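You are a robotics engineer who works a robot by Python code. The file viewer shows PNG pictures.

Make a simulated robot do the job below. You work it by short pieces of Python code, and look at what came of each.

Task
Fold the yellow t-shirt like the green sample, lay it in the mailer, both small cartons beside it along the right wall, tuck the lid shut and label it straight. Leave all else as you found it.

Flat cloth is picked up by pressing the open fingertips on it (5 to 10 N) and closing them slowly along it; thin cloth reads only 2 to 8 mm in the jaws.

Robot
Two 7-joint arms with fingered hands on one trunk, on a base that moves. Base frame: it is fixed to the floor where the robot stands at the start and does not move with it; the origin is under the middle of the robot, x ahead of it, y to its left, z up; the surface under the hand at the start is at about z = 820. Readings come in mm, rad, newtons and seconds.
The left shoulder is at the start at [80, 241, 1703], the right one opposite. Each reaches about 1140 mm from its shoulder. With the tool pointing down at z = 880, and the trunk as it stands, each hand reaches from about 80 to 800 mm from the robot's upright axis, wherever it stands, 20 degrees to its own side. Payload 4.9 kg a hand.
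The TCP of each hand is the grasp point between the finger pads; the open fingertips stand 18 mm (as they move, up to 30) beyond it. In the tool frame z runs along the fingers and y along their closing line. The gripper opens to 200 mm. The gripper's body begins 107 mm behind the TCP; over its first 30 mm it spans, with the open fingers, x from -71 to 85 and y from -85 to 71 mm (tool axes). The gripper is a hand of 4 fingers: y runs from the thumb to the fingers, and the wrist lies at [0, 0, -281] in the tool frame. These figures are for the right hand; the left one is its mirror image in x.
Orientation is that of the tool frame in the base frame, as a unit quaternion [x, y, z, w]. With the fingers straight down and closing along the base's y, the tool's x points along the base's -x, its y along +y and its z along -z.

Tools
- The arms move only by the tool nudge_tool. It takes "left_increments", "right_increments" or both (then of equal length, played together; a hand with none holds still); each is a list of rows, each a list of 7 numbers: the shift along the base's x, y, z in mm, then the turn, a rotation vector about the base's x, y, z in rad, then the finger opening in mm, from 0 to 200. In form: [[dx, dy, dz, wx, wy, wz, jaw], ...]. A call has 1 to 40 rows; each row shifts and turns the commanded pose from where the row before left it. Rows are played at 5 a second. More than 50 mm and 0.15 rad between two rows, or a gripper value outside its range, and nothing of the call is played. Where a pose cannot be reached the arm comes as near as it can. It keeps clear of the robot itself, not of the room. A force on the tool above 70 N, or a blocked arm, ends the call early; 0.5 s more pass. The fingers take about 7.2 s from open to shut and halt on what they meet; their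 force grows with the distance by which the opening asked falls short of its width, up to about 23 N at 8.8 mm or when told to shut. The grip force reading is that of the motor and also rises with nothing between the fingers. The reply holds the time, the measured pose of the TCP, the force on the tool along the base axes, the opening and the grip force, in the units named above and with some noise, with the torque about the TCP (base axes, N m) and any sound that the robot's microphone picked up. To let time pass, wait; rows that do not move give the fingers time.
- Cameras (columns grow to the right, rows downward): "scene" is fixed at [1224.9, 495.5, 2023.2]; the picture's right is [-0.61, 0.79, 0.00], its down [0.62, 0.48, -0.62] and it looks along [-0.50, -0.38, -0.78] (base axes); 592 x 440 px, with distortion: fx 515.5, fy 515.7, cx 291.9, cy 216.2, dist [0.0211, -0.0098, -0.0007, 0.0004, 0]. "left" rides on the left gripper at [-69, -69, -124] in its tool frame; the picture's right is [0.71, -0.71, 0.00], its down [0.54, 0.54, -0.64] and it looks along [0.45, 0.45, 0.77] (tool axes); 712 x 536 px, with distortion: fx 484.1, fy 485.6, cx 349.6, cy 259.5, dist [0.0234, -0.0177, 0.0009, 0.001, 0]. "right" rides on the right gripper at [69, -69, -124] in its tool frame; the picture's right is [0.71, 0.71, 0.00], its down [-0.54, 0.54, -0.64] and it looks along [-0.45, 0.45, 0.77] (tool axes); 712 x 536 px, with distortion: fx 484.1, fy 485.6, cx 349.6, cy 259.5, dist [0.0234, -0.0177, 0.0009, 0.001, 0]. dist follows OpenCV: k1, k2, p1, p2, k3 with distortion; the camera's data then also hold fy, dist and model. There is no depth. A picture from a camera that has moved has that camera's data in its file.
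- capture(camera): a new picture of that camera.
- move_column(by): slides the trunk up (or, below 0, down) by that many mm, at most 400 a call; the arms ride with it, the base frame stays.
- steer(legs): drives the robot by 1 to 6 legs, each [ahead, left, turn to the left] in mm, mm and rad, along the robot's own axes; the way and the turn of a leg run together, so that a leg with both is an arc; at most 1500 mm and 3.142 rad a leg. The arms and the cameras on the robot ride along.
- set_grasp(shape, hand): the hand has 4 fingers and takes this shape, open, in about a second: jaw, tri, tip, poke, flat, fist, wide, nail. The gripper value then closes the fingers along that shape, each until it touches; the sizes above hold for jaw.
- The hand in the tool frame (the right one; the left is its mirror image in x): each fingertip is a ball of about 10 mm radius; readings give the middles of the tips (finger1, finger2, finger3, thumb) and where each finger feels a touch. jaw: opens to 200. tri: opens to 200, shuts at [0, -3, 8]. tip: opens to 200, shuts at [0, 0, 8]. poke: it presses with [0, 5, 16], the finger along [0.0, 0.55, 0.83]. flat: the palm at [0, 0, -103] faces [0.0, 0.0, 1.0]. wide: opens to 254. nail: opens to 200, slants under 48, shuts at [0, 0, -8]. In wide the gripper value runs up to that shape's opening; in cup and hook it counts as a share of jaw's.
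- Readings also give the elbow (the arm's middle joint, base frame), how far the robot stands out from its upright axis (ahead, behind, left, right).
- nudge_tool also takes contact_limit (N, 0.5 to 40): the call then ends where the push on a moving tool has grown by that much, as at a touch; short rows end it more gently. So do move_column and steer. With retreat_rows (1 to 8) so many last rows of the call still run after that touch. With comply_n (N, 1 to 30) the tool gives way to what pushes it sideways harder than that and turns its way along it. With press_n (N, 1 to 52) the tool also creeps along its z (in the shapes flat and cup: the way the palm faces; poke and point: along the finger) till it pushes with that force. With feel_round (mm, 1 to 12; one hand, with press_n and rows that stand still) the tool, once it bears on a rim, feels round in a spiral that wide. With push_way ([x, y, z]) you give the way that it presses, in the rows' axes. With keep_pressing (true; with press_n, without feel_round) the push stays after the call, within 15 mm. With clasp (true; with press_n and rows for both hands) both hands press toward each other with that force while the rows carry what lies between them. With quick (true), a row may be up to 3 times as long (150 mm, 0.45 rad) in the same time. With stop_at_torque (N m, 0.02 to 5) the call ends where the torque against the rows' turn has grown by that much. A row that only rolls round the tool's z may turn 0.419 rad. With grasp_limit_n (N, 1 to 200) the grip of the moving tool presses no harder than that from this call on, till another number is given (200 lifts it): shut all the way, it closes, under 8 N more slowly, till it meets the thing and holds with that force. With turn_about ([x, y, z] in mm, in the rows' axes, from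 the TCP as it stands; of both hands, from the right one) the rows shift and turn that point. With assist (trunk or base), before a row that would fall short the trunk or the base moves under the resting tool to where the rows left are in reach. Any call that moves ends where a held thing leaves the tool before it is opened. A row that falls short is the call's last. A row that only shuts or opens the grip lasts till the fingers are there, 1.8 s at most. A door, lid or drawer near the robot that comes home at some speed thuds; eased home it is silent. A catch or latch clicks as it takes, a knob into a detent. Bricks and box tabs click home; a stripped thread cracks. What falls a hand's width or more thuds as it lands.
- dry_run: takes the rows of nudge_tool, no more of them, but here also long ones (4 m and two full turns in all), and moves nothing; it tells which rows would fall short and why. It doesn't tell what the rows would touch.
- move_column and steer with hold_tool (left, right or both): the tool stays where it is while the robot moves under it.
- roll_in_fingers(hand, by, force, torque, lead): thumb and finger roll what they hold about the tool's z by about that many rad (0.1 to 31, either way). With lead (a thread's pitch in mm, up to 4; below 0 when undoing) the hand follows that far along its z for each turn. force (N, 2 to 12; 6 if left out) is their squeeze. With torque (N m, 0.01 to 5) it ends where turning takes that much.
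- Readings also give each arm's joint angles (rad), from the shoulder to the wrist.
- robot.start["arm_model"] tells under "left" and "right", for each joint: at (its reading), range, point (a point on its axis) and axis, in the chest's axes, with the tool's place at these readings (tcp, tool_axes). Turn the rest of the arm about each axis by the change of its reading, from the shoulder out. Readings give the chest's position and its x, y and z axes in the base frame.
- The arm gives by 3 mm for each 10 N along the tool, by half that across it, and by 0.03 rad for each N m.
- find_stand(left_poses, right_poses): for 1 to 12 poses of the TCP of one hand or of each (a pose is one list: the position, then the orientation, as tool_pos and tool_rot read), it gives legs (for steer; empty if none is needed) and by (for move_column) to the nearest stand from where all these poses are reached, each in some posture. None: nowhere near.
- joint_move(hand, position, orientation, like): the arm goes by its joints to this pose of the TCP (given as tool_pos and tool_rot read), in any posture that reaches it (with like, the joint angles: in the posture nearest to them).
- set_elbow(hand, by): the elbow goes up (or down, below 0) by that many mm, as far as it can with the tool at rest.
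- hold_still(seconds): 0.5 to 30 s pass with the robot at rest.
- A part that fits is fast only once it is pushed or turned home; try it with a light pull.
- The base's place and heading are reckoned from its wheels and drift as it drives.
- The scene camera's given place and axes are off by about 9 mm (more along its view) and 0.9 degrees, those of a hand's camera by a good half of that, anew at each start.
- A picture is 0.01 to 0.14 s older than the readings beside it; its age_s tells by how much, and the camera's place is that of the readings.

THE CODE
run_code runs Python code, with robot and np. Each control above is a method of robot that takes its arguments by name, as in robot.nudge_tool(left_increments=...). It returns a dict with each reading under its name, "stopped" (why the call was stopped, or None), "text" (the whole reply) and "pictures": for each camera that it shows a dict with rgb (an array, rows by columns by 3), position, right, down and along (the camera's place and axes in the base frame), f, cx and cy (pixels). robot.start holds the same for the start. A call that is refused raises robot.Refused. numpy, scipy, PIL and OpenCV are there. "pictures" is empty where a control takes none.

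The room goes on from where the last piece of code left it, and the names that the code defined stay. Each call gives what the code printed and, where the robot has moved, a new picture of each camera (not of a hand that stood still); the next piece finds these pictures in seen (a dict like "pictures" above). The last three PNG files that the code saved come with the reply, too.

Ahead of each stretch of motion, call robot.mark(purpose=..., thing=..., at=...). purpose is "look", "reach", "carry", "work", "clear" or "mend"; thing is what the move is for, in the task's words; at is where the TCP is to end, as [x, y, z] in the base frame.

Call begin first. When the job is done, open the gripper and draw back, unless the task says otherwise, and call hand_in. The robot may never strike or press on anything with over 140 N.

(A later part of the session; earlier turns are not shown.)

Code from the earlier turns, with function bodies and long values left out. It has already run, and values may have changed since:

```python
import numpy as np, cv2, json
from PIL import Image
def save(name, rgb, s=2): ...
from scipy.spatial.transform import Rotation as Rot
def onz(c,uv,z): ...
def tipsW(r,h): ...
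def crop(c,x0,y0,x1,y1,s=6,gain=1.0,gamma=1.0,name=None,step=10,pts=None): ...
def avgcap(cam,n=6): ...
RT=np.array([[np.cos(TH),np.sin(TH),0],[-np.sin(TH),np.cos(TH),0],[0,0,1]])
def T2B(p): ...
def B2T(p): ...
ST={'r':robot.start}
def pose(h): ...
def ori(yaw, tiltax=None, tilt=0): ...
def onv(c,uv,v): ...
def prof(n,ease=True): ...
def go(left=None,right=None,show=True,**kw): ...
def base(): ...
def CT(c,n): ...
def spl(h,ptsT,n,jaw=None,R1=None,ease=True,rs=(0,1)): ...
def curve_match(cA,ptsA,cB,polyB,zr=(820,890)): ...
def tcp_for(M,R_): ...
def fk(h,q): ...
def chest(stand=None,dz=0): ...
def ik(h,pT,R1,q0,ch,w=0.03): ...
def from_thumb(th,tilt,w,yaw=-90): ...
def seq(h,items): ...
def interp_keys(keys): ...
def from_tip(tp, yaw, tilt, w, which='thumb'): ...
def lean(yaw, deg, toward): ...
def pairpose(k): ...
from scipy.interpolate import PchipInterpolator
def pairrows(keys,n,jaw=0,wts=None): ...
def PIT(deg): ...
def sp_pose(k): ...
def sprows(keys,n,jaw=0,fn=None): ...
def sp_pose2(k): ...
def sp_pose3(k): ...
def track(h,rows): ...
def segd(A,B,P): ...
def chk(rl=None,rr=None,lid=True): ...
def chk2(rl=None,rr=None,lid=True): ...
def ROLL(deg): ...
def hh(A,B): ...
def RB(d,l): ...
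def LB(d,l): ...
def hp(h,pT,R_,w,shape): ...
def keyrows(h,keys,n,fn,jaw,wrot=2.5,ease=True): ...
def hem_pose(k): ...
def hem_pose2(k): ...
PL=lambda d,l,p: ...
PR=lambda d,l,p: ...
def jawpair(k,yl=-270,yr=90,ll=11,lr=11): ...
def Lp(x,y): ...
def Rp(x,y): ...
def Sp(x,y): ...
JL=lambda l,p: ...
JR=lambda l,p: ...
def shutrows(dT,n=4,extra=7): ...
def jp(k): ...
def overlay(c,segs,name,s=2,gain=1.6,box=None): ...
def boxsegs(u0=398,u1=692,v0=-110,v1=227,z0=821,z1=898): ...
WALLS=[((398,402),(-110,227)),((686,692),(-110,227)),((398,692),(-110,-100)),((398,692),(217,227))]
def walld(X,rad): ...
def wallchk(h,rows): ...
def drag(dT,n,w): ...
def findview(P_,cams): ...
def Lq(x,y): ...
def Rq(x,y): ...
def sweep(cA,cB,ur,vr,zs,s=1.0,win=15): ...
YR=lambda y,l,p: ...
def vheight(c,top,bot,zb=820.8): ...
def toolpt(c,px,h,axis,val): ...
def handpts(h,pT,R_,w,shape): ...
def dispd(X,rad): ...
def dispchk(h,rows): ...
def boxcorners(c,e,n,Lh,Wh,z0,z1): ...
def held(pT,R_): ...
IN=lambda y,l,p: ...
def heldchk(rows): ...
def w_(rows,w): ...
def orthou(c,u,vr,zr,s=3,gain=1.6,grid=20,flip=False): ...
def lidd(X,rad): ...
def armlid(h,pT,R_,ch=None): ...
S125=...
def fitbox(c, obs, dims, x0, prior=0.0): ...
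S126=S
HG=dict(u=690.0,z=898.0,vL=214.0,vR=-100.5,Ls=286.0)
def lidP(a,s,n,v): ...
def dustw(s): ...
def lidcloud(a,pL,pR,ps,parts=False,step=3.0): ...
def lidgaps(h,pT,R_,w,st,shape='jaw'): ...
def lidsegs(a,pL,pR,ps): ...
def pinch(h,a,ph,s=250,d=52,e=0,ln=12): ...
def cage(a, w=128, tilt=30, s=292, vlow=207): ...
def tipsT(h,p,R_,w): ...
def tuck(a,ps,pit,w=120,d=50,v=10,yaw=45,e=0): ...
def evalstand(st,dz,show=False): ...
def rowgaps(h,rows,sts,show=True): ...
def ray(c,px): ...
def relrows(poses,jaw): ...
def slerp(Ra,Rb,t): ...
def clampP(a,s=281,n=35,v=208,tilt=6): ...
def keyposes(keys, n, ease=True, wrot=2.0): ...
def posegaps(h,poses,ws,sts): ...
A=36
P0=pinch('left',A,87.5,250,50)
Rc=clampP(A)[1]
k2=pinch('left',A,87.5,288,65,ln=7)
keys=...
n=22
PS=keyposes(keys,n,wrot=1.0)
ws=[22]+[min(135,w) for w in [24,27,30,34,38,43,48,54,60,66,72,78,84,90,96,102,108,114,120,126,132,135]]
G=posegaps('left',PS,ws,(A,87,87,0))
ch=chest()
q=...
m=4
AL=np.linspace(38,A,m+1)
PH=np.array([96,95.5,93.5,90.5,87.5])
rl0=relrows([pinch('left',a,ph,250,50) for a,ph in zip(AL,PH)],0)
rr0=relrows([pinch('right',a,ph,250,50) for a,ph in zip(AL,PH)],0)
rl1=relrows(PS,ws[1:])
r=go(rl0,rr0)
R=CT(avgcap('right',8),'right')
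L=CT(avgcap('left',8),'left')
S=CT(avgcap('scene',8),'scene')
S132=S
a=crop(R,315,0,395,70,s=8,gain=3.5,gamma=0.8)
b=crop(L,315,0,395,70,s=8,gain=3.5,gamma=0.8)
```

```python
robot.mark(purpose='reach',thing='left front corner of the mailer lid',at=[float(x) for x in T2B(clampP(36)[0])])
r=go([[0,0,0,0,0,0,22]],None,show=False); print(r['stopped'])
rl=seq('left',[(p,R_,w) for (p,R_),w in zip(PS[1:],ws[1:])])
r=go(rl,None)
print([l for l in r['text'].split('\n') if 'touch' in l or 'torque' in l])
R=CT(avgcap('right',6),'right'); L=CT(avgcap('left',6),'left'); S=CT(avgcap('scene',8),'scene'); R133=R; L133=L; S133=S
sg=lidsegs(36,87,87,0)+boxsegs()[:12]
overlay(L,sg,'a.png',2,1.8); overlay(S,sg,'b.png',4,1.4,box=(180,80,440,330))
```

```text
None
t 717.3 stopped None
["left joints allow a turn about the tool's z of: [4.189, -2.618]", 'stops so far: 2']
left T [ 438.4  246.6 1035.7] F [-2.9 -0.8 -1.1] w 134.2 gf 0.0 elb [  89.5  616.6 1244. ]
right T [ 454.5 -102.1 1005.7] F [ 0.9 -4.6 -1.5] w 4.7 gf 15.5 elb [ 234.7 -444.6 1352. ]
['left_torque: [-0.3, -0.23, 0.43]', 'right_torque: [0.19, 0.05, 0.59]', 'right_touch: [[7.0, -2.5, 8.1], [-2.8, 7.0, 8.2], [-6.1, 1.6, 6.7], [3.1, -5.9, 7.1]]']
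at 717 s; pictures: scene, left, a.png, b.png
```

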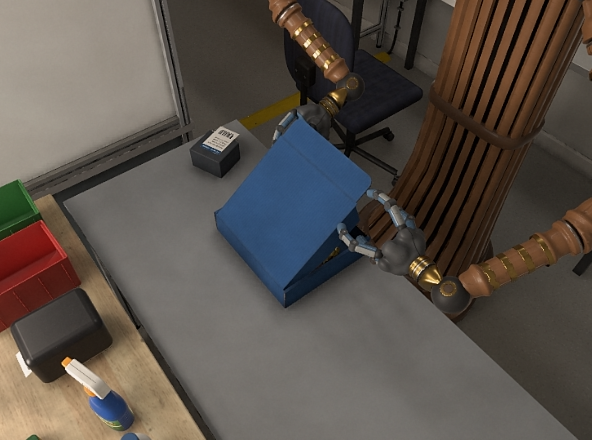

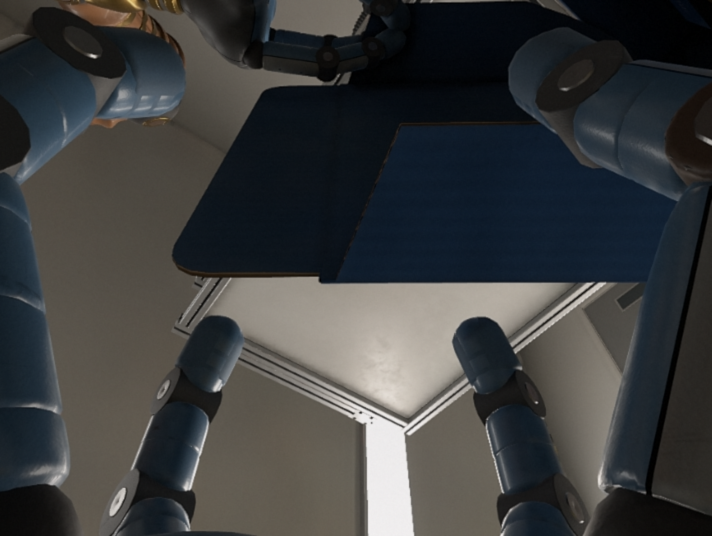

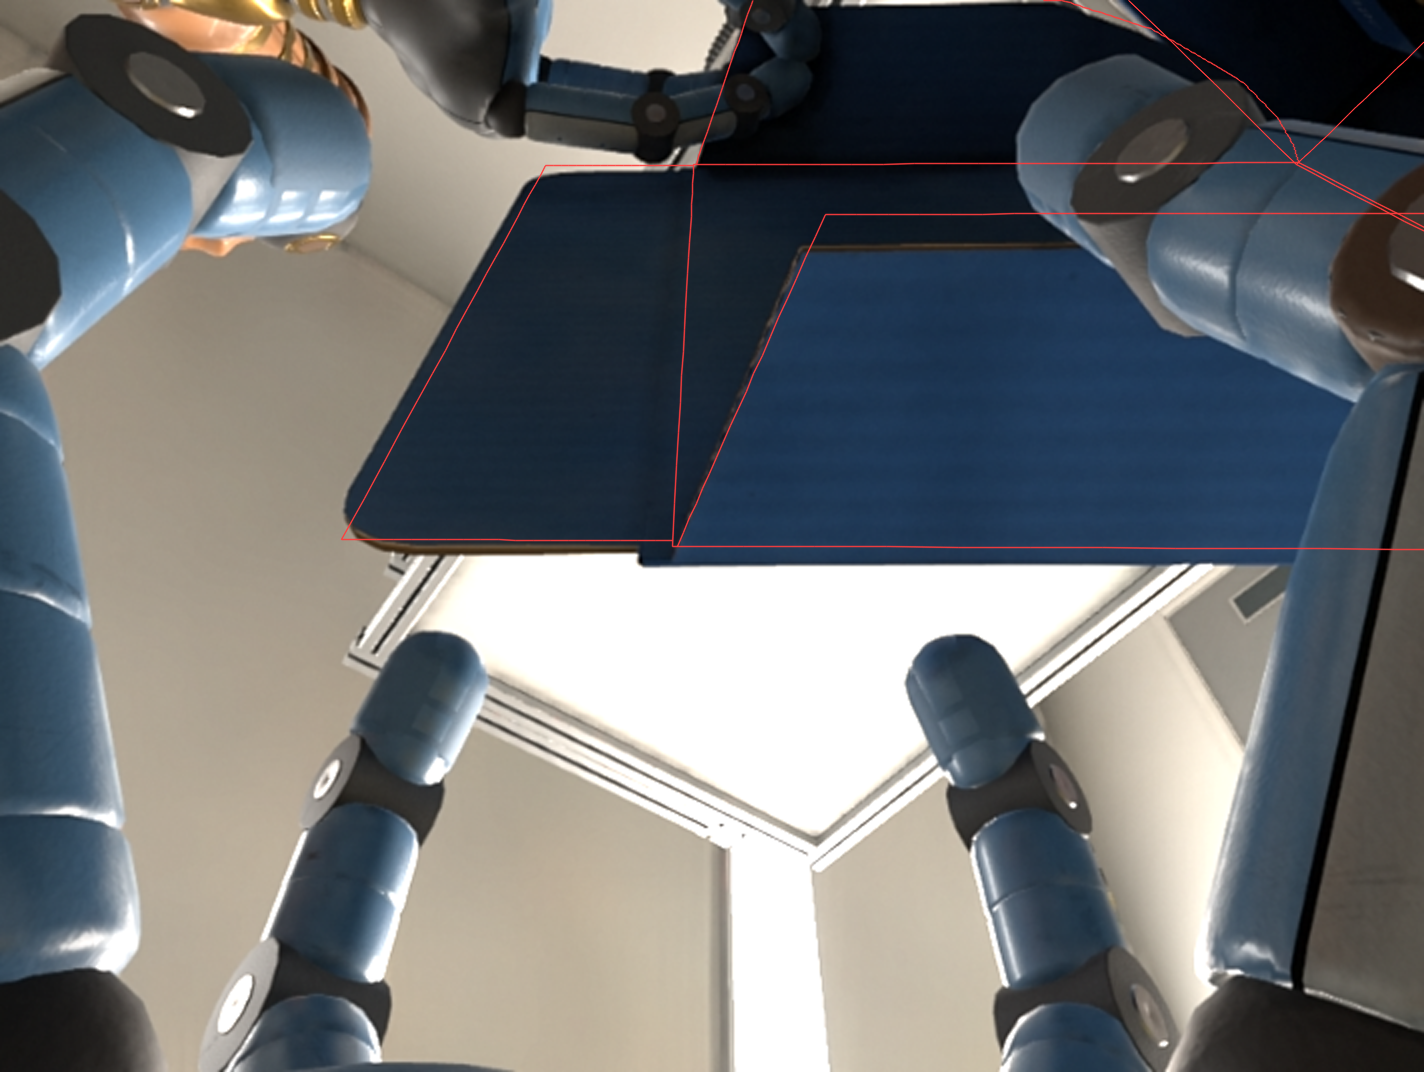

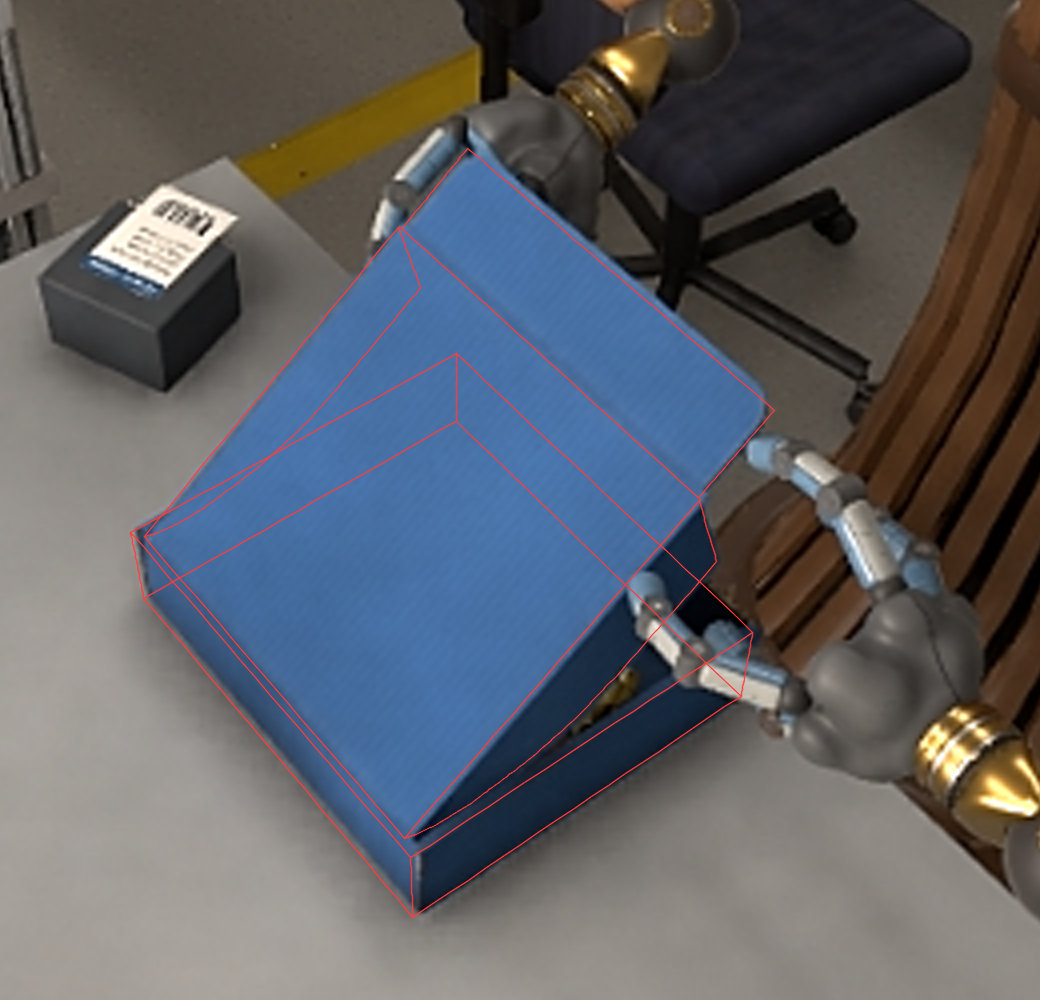

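```python
def toLid(P,a):
    P=np.atleast_2d(P); a=np.radians(a); du=HG['u']-P[:,0]; dz=P[:,2]-HG['z']
    return np.c_[du*np.cos(a)+dz*np.sin(a),du*np.sin(a)-dz*np.cos(a),P[:,1]]
crop(L,160,70,560,300,s=3,gain=2.5,name='a.png',step=20)
for nm,px,vs in (('lid corner',(319.5,282),(212,215,218)),('lid edge',(600,282),(212,215,218)),('flap corner',(401,124.5),(216,219,222)),('flap edge',(530,123.5),(216,219,222)),('flap root',(337,279),(212,215)),('tuck edge',(250,276.5),(206,209,212)),('right crease',(400,85),(-100,-97)),('right corner',(335,86),(-100,-97))):
    print(nm,[np.round(toLid(onv(L,px,v),36)[0],1).tolist() for v in vs])
print(np.round(toLid(B2T(tipsW(ST['r'],'left')),36),1)); print(np.round(toLid(B2T(tipsW(ST['r'],'right')),36),1)); print(np.round(toLid(L['position'],36),1))
crop(S,320,160,400,270,s=9,gain=2.0,name='b.png')
```

```text
lid corner [[294.2, -5.8, 212.0], [293.9, -3.5, 215.0], [293.6, -1.3, 218.0]]
lid edge [[174.0, -5.1, 212.0], [175.9, -2.9, 215.0], [177.8, -0.6, 218.0]]
flap corner [[263.3, 64.7, 216.0], [263.5, 65.6, 219.0], [263.8, 66.6, 222.0]]
flap edge [[219.3, 64.9, 216.0], [220.3, 65.9, 219.0], [221.4, 66.9, 222.0]]
flap root [[286.6, -4.2, 212.0], [286.4, -1.9, 215.0]]
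tuck edge [[325.5, -7.4, 206.0], [324.8, -5.2, 209.0], [323.9, -3.0, 212.0]]
right crease [[235.6, -2.9, -100.0], [235.9, -2.1, -97.0]]
right corner [[298.0, -3.7, -100.0], [297.9, -2.9, -97.0]]
[[336.   89.1 244.1]
 [335.7 -18.5 233.3]
 [227.6 -18.2 233.3]
 [227.2  89.6 244.3]]
[[ 241.2   57.1  -93.9]
 [ 245.4   39.   -93. ]
 [ 246.2   40.  -109.6]
 [ 241.1   54.2 -109.7]]
[[279.3 119.6 380.2]]
at 717 s; pictures: a.png, b.png
```

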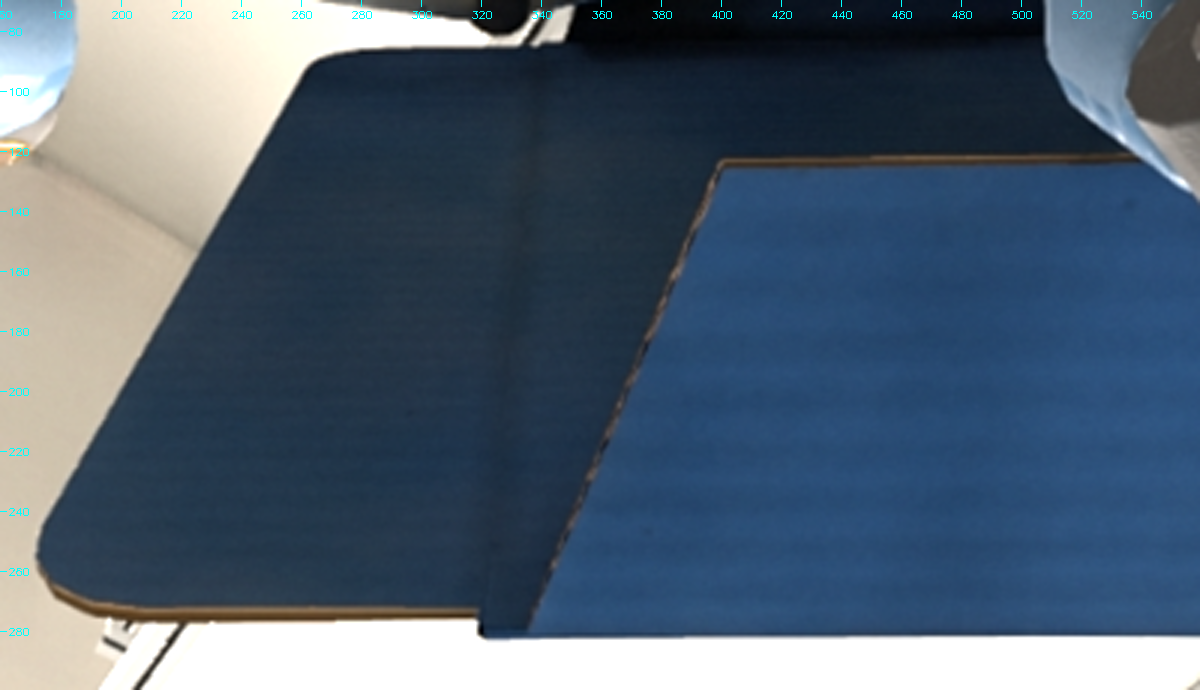

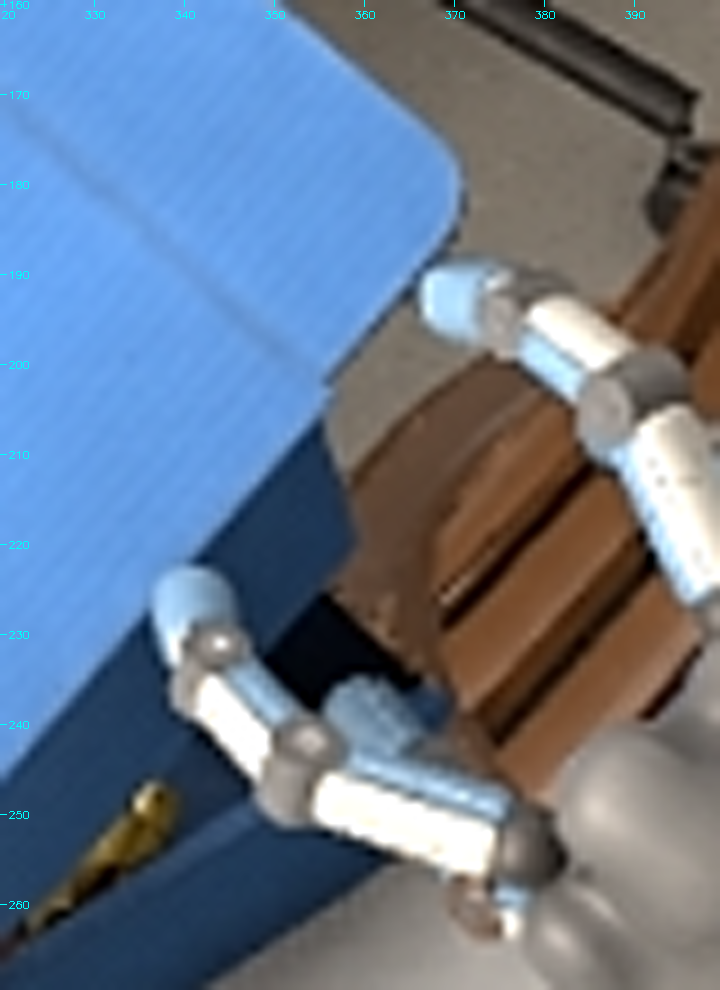

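```python
def pair(c1,c2,box,s=12,gain=2.0): return np.hstack([crop(c1,*box,s=s,gain=gain,step=5),crop(c2,*box,s=s,gain=gain,step=5)])
Image.fromarray(np.vstack([pair(S126,S133,(265,280,305,315)),pair(S126,S133,(200,203,240,238)),pair(S125,S132,(345,225,385,260))])).save('a.png')
print(toLid(onv(L,(172,252),190),36),toLid(onv(L,(262,90),-80),36))
```

```text
[[364.84796656  -4.87968233 190.        ]] [[365.12862664  -2.20363488 -80.        ]]
at 717 s; pictures: a.png
```

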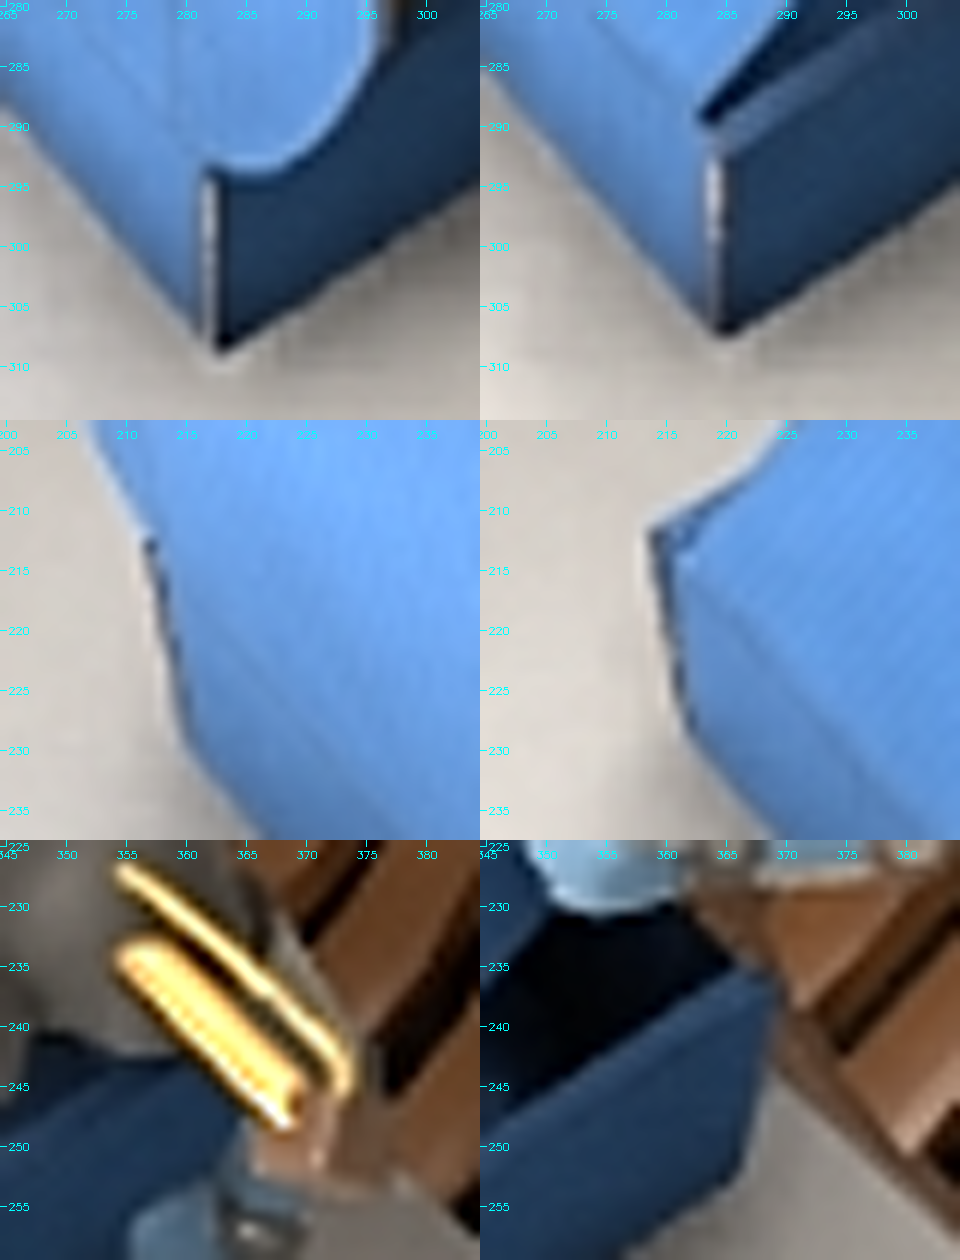

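```python
print(onz(S,(283,309.3),820.8)-onz(S,(285,307.8),820.8), onz(S,(212,212),898)-onz(S,(213.7,211),898))
HG.update(u=682.0,z=901.0,Ls=288.0)
A=35.8
for nm,px,v in (('lid corner',(319.5,282),215),('lid edge',(600,282),215),('flap corner',(401,124.5),219),('tuck end',(172,252),190),('right corner',(335,86),-98)): print(nm,np.round(toLid(onv(L,px,v),A)[0],1))
WALLS0=WALLS; print(WALLS)
```

```text
[[6.9 0.4 0. ]] [[5.9 0.2 0. ]]
lid corner [288.5  -4.7 215. ]
lid edge [170.5  -3.7 215. ]
flap corner [258.4  64.5 219. ]
tuck end [359.4  -6.4 190. ]
right corner [292.6  -4.5 -98. ]
[((398, 402), (-110, 227)), ((686, 692), (-110, 227)), ((398, 692), (-113.5, -104)), ((398, 692), (217, 227))]
at 717 s; pictures: none, as the robot has not moved
```

```python
HG.update(u=683.0,z=901.5,Ls=289.0); A=36.3
WALLS=[((a-6.5,b-6.5),v) for (a,b),v in WALLS0]
pc,Rc=clampP(A,s=281,n=33.4,v=208.5)
print(np.round(toLid(tipsT('left',pc,Rc,107),A),1))
rl=spl('left',[(B2T(pose('left')[0])+pc)/2,pc],7,R1=Rc)
for x,w in zip(rl,[134,134,130,126,122,117,112]): x[6]=w
rl+=[[0,0,0,0,0,0,107],[0,0,0,0,0,0,102],[0,0,0,0,0,0,102]]
r=go(rl,None,grasp_limit_n=12)
print(np.round(toLid(B2T(tipsW(ST['r'],'left')),A),1))
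print([l for l in r['text'].split('\n') if 'touch' in l or 'torque' in l])
L=CT(avgcap('left',6),'left'); S=CT(avgcap('scene',8),'scene'); L134=L; S134=S
save('a.png',np.clip(L['rgb']*2,0,255),1.5); crop(S,300,150,420,280,s=7,gain=1.8,name='b.png')
```

```text
[[236.1 -11.3 203.8]
 [325.9 -11.3 203.8]
 [325.9  78.1 213.2]
 [236.1  78.1 213.2]]
t 721.1 stopped None
["left joints allow a turn about the tool's z of: [4.363, -2.618]", 'stops so far: 2']
left T [ 437.3  216.1 1041.8] F [-1.3 -0.  -0.1] w 100.9 gf 3.9 elb [  91.7  611.9 1241. ]
right T [ 454.8 -101.9 1005.5] F [ 1.  -3.5 -1.7] w 5.2 gf 16.1 elb [ 234.7 -444.6 1352. ]
[[318.   70.4 212.6]
 [322.5  -8.  204.1]
 [239.6  -7.6 205.1]
 [236.5  77.2 213.5]]
['left_torque: [0.08, -0.23, 0.18]', 'left_touch: [-, [-5.0, 51.5, 9.7], [53.2, -5.1, 7.9], [5.3, -58.4, 4.6]]', 'right_torque: [0.19, 0.04, 0.59]', 'right_touch: [[8.1, -3.5, 7.9], [-3.0, 7.5, 6.9], [-5.9, 1.7, 7.0], [3.3, -7.4, 8.2]]']
at 721 s; pictures: scene, left, a.png, b.png
```

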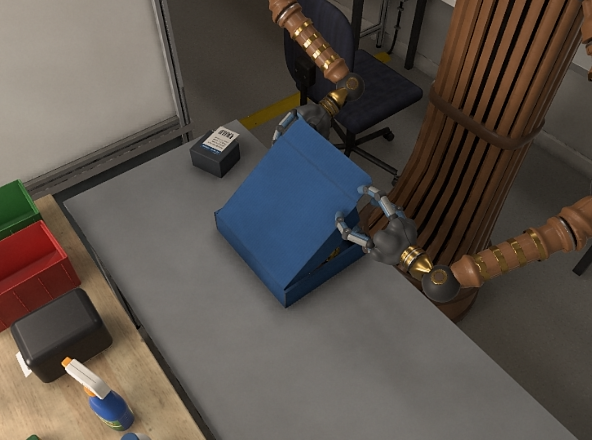

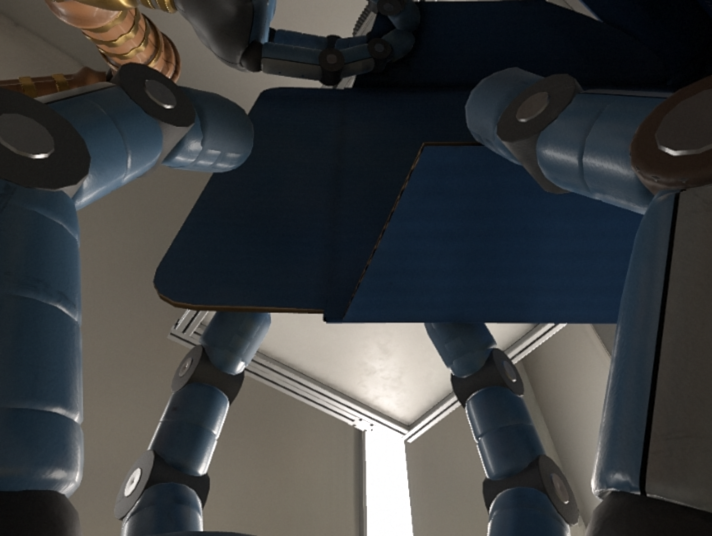

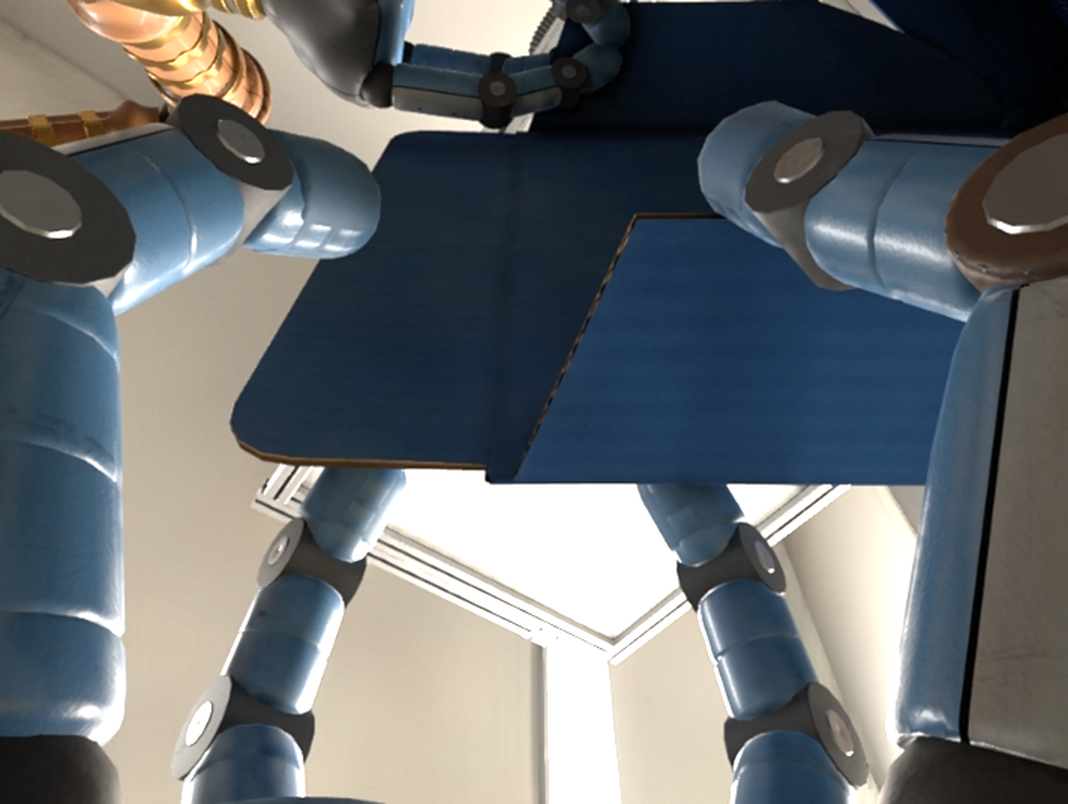

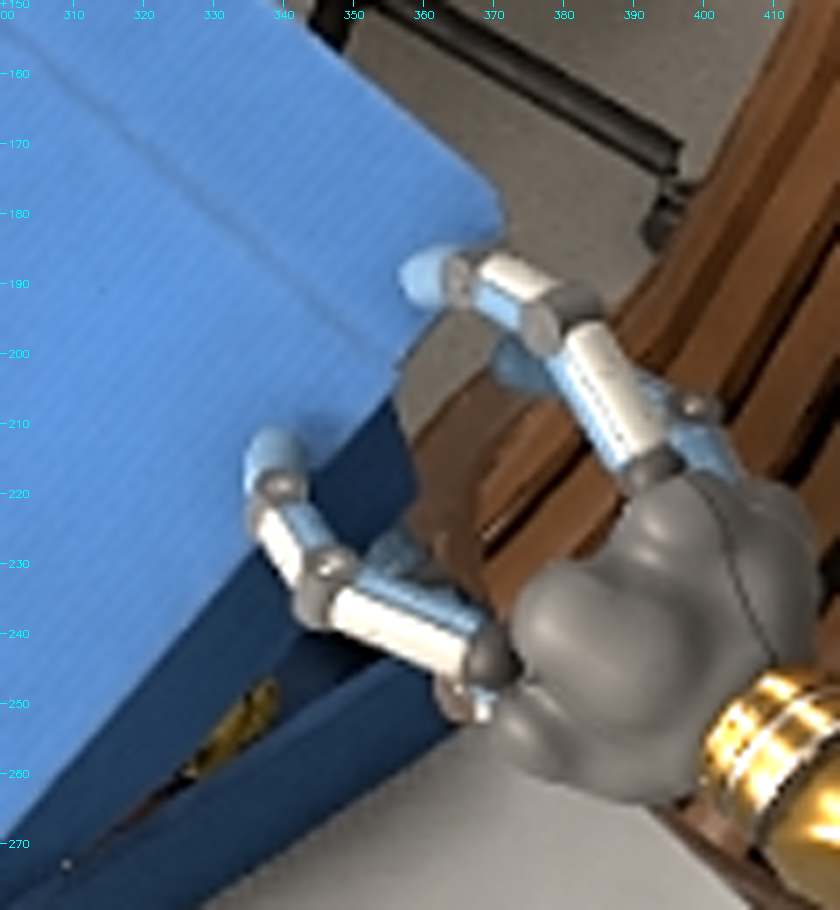

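```python
HG.update(vL=213.5,vR=-100.0)
pr,Rr=pose('right'); pr=B2T(pr); print(toLid(pr,A))
def tuck(a,ps,pit,w=120,d=48,v=100,yaw=-45,e=0):
    D=(w+20)*0.7071; c,sn=np.cos(np.radians(ps)),np.sin(np.radians(ps)); o=11.3+e
    near=lidP(a,HG['Ls']+d*c+o*sn,d*sn-o*c,v); R_=PIT(pit)*ori(yaw)
    ex=np.array([np.cos(np.radians(pit)),0,np.sin(np.radians(pit))])
    return near+D/2*ex-8*(R_.apply([0,0,1.])@RT),R_
pe,Re=tuck(A,0,0,e=7)
k2=pinch('right',A,87.5,288,63,ln=7)
keys=[(pr,Rr),pinch('right',A,87.5,260,55,ln=10),k2,(lidP(A,296,58,-135),slerp(k2[1],Re,.1)),(lidP(A,298,25,-168),slerp(k2[1],Re,.35)),(lidP(A,298,-35,-160),slerp(k2[1],Re,.7)),(lidP(A,298,-58,-90),slerp(k2[1],Re,.95)),(pe+[0,-70,10],Re),(pe,Re)]
n=30; PS=keyposes(keys,n,wrot=1.5)
ws=[22]+list(np.minimum(120,np.r_[np.full(6,24),24+np.arange(1,7)*1.0,30+np.arange(1,19)*5.4]))
G=posegaps('right',PS,ws,(A,87,87,0))
q=np.array(ST['r']['right_joint angles']); ch=chest()
for (p,R_),w,g in zip(PS,ws,G):
    q,e,E,W=ik('right',p,R_,q,ch); print(np.round(p),round(w),g,e,np.round(E),np.round(q,2))
rr=relrows(PS,ws[1:]); print(chk2(None,rr,lid=False))
```

```text
[[ 245.4822046    51.28086605 -101.9       ]]
[ 455. -102. 1006.] 22 {'lid': 12, 'L': 262, 'R': 3, 'T': 10, 'wall': 75} 0.0 [ 201. -460. 1328.] [ 0.89  1.17 -2.51  2.11 -0.51 -1.46  1.19]
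[ 448. -102. 1008.] 24 {'lid': 12, 'L': 261, 'R': 3, 'T': 10, 'wall': 79} 0.0 [ 200. -464. 1332.] [ 0.9   1.18 -2.51  2.13 -0.49 -1.46  1.18]
[ 436. -102. 1013.] 24 {'lid': 18, 'L': 263, 'R': 4, 'T': 12, 'wall': 84} 0.0 [ 194. -471. 1334.] [ 0.92  1.18 -2.51  2.18 -0.47 -1.46  1.15]
[ 418. -103. 1019.] 24 {'lid': 27, 'L': 265, 'R': 6, 'T': 16, 'wall': 90} 0.0 [ 174. -482. 1325.] [ 0.98  1.16 -2.51  2.23 -0.47 -1.46  1.08]
[ 412. -106. 1023.] 24 {'lid': 28, 'L': 270, 'R': 8, 'T': 14, 'wall': 95} 0.0 [ 173. -487. 1334.] [ 0.99  1.18 -2.5   2.26 -0.42 -1.46  1.07]
[ 410. -125. 1027.] 24 {'lid': 26, 'L': 288, 'R': 7, 'T': 10, 'wall': 100} 0.0 [ 168. -503. 1354.] [ 1.02  1.23 -2.49  2.29 -0.35 -1.41  1.07]
[ 411. -140. 1032.] 24 {'lid': 25, 'L': 303, 'R': 17, 'T': 2, 'wall': 107} 0.0 [ 167. -516. 1378.] [ 1.04  1.29 -2.46  2.32 -0.26 -1.37  1.05]
[ 415. -154. 1040.] 25 {'lid': 24, 'L': 315, 'R': 23, 'T': 1, 'wall': 117} 0.0 [ 170. -526. 1408.] [ 1.05  1.35 -2.41  2.34 -0.11 -1.31  1.03]
[ 422. -165. 1050.] 26 {'lid': 27, 'L': 325, 'R': 27, 'T': 15, 'wall': 129} 0.0 [ 177. -531. 1442.] [ 1.05  1.43 -2.35  2.35  0.06 -1.24  1.  ]
[ 430. -168. 1060.] 27 {'lid': 29, 'L': 328, 'R': 29, 'T': 26, 'wall': 140} 0.0 [ 190. -529. 1474.] [ 1.02  1.49 -2.29  2.34  0.25 -1.19  0.97]
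[ 439. -167. 1073.] 28 {'lid': 33, 'L': 329, 'R': 33, 'T': 26, 'wall': 153} 0.0 [ 205. -522. 1506.] [ 0.99  1.56 -2.22  2.32  0.45 -1.13  0.92]
[ 449. -165. 1086.] 29 {'lid': 38, 'L': 330, 'R': 38, 'T': 15, 'wall': 166} 0.0 [ 219. -512. 1539.] [ 0.96  1.63 -2.16  2.28  0.66 -1.07  0.85]
[ 458. -163. 1098.] 30 {'lid': 35, 'L': 328, 'R': 35, 'T': 12, 'wall': 179} 0.0 [ 230. -501. 1564.] [ 0.92  1.68 -2.11  2.23  0.87 -1.03  0.76]
[ 464. -160. 1107.] 35 {'lid': 34, 'L': 323, 'R': 34, 'T': 16, 'wall': 187} 0.0 [ 238. -492. 1579.] [ 0.9   1.71 -2.08  2.17  1.03 -1.01  0.67]
[ 468. -151. 1112.] 41 {'lid': 29, 'L': 314, 'R': 29, 'T': 18, 'wall': 192} 0.0 [ 249. -480. 1585.] [ 0.86  1.73 -2.06  2.12  1.18 -1.02  0.59]
[ 472. -137. 1117.] 46 {'lid': 24, 'L': 300, 'R': 24, 'T': 17, 'wall': 197} 0.0 [ 262. -466. 1586.] [ 0.82  1.73 -2.03  2.06  1.31 -1.05  0.52]
[ 475. -119. 1120.] 52 {'lid': 26, 'L': 283, 'R': 27, 'T': 19, 'wall': 202} 0.0 [ 276. -450. 1583.] [ 0.77  1.72 -2.01  2.01  1.41 -1.08  0.48]
[ 477. -100. 1123.] 57 {'lid': 30, 'L': 266, 'R': 38, 'T': 21, 'wall': 206} 0.0 [ 288. -435. 1580.] [ 0.73  1.71 -1.99  1.96  1.47 -1.11  0.46]
[ 477.  -84. 1125.] 62 {'lid': 33, 'L': 250, 'R': 35, 'T': 22, 'wall': 208} 0.0 [ 298. -423. 1578.] [ 0.7   1.71 -1.98  1.94  1.5  -1.13  0.46]
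[ 477.  -68. 1127.] 68 {'lid': 35, 'L': 235, 'R': 35, 'T': 23, 'wall': 210} 0.0 [ 306. -411. 1577.] [ 0.67  1.7  -1.97  1.93  1.52 -1.14  0.47]
[ 476.  -52. 1129.] 73 {'lid': 37, 'L': 219, 'R': 40, 'T': 23, 'wall': 213} 0.0 [ 313. -399. 1575.] [ 0.63  1.7  -1.96  1.91  1.53 -1.15  0.48]
[ 475.  -35. 1131.] 79 {'lid': 40, 'L': 202, 'R': 48, 'T': 22, 'wall': 217} 0.0 [ 321. -387. 1574.] [ 0.6   1.69 -1.96  1.9   1.55 -1.16  0.5 ]
[ 474.  -19. 1132.] 84 {'lid': 42, 'L': 186, 'R': 58, 'T': 22, 'wall': 219} 0.0 [ 328. -374. 1572.] [ 0.57  1.69 -1.95  1.89  1.56 -1.17  0.51]
[ 473.   -2. 1133.] 89 {'lid': 44, 'L': 171, 'R': 70, 'T': 21, 'wall': 220} 0.0 [ 334. -361. 1570.] [ 0.54  1.68 -1.94  1.87  1.57 -1.18  0.53]
[ 472.   14. 1134.] 95 {'lid': 45, 'L': 155, 'R': 82, 'T': 20, 'wall': 220} 0.0 [ 341. -348. 1568.] [ 0.51  1.68 -1.94  1.86  1.57 -1.19  0.55]
[ 472.   31. 1134.] 100 {'lid': 46, 'L': 140, 'R': 94, 'T': 19, 'wall': 220} 0.0 [ 346. -334. 1566.] [ 0.47  1.67 -1.93  1.84  1.58 -1.19  0.56]
[ 472.   47. 1133.] 106 {'lid': 46, 'L': 124, 'R': 106, 'T': 17, 'wall': 219} 0.0 [ 352. -321. 1564.] [ 0.44  1.67 -1.93  1.82  1.58 -1.2   0.58]
[ 472.   63. 1131.] 111 {'lid': 45, 'L': 107, 'R': 119, 'T': 15, 'wall': 217} 0.0 [ 357. -307. 1560.] [ 0.41  1.66 -1.93  1.8   1.58 -1.2   0.59]
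[ 472.   80. 1128.] 116 {'lid': 44, 'L': 90, 'R': 131, 'T': 11, 'wall': 214} 0.0 [ 362. -292. 1556.] [ 0.37  1.65 -1.93  1.78  1.58 -1.2   0.6 ]
[ 472.   93. 1125.] 120 {'lid': 42, 'L': 78, 'R': 141, 'T': 8, 'wall': 211} 0.0 [ 365. -280. 1553.] [ 0.35  1.65 -1.93  1.76  1.58 -1.21  0.61]
[ 472.  100. 1124.] 120 {'lid': 41, 'L': 71, 'R': 148, 'T': 7, 'wall': 209} 0.0 [ 367. -274. 1551.] [ 0.33  1.64 -1.93  1.75  1.58 -1.21  0.62]
right n 30 elbow v -531 -274 end [ 367. -274. 1551.] lid 224 err 0.0 step 19 0.095
hand-hand 36 at 29 hand-lid {'left': 156, 'right': 146} lowest {'left': 950, 'right': 954}
True
at 721 s; pictures: scene
```

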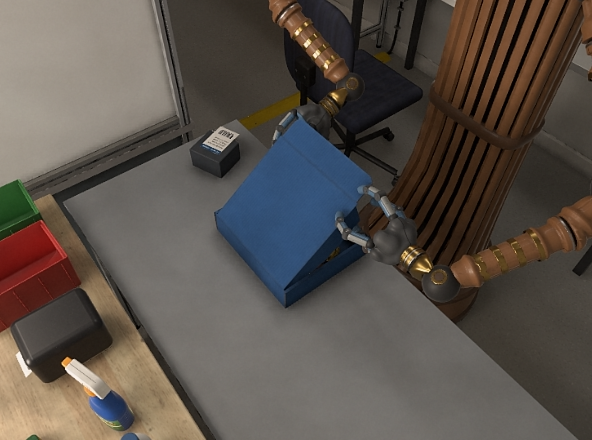

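```python
VT=108
pe,Re=tuck(A,0,0,e=7,v=VT)
keys=[(pr,Rr),pinch('right',A,87.5,260,55,ln=10),k2,(lidP(A,296,64,-142),slerp(k2[1],Re,.03)),(lidP(A,298,30,-172),slerp(k2[1],Re,.3)),(lidP(A,298,-35,-162),slerp(k2[1],Re,.7)),(lidP(A,298,-58,-90),slerp(k2[1],Re,.95)),(pe+[0,-70,10],Re),(pe,Re)]
PS=keyposes(keys,n,wrot=1.5); G=posegaps('right',PS,ws,(A,87,87,0)); print([g['T'] for g in G]); print([g['R'] for g in G][:12])
rr=relrows(PS,ws[1:]); ok=chk2(None,rr,lid=False)
if ok and min(g['T'] for g in G)>=6:
    robot.mark(purpose='reach',thing='front flap of the mailer lid',at=[float(x) for x in T2B(pe)])
    r=go([[0,0,0,0,0,0,98]],[[0,0,0,0,0,0,22]],show=False); print(r['stopped'])
    rr=seq('right',[(p,R_,w) for (p,R_),w in zip(PS[1:],ws[1:])])
    r=go(None,rr)
    print(np.round(toLid(B2T(tipsW(ST['r'],'left')),A),1)); print(np.round(toLid(B2T(tipsW(ST['r'],'right')),A),1))
    print([l for l in r['text'].split('\n') if 'touch' in l or 'torque' in l])
    R=CT(avgcap('right',6),'right'); L=CT(avgcap('left',6),'left'); S=CT(avgcap('scene',8),'scene'); R135=R; L135=L; S135=S
    sg=lidsegs(A,87,87,0)
    overlay(L,sg,'a.png',2,1.8); overlay(R,sg,'b.png',2,1.5)
```

```text
[10, 10, 12, 16, 17, 17, 15, 10, 17, 27, 33, 19, 14, 16, 19, 17, 18, 21, 22, 23, 23, 22, 22, 21, 20, 19, 17, 15, 11, 8, 7]
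[3, 3, 4, 6, 8, 11, 23, 29, 32, 33, 35, 41]
right n 30 elbow v -543 -277 end [ 366. -277. 1519.] lid 224 err 0.0 step 21 0.116
hand-hand 29 at 29 hand-lid {'left': 156, 'right': 146} lowest {'left': 950, 'right': 955}
None
t 729.6 stopped None
["right joints allow a turn about the tool's z of: [2.618, -3.491]", 'stops so far: 2']
left T [ 437.9  215.8 1041.8] F [-1.8 -1.3 -1.3] w 99.8 gf 6.7 elb [  91.4  612.9 1241. ]
right T [ 471.9  107.9 1123.5] F [-1.6 -0.1 -1.4] w 119.9 gf 0.0 elb [ 367.6 -253.1 1592. ]
[[318.   70.1 213.5]
 [321.4  -7.7 203.9]
 [239.8  -8.1 203.9]
 [237.   76.8 212.5]]
[[337.1 -17.9 157.8]
 [256.7 -77.1 157.8]
 [257.3 -77.4  58.7]
 [336.8 -18.3  58.3]]
['left_torque: [-0.27, -0.15, 0.36]', 'left_touch: [-, [-5.7, 52.1, 8.9], [53.2, -5.0, 8.8], [5.2, -57.2, 4.0]]', 'right_torque: [-0.04, -0.21, -0.08]']
at 730 s; pictures: scene, right, a.png, b.png
```

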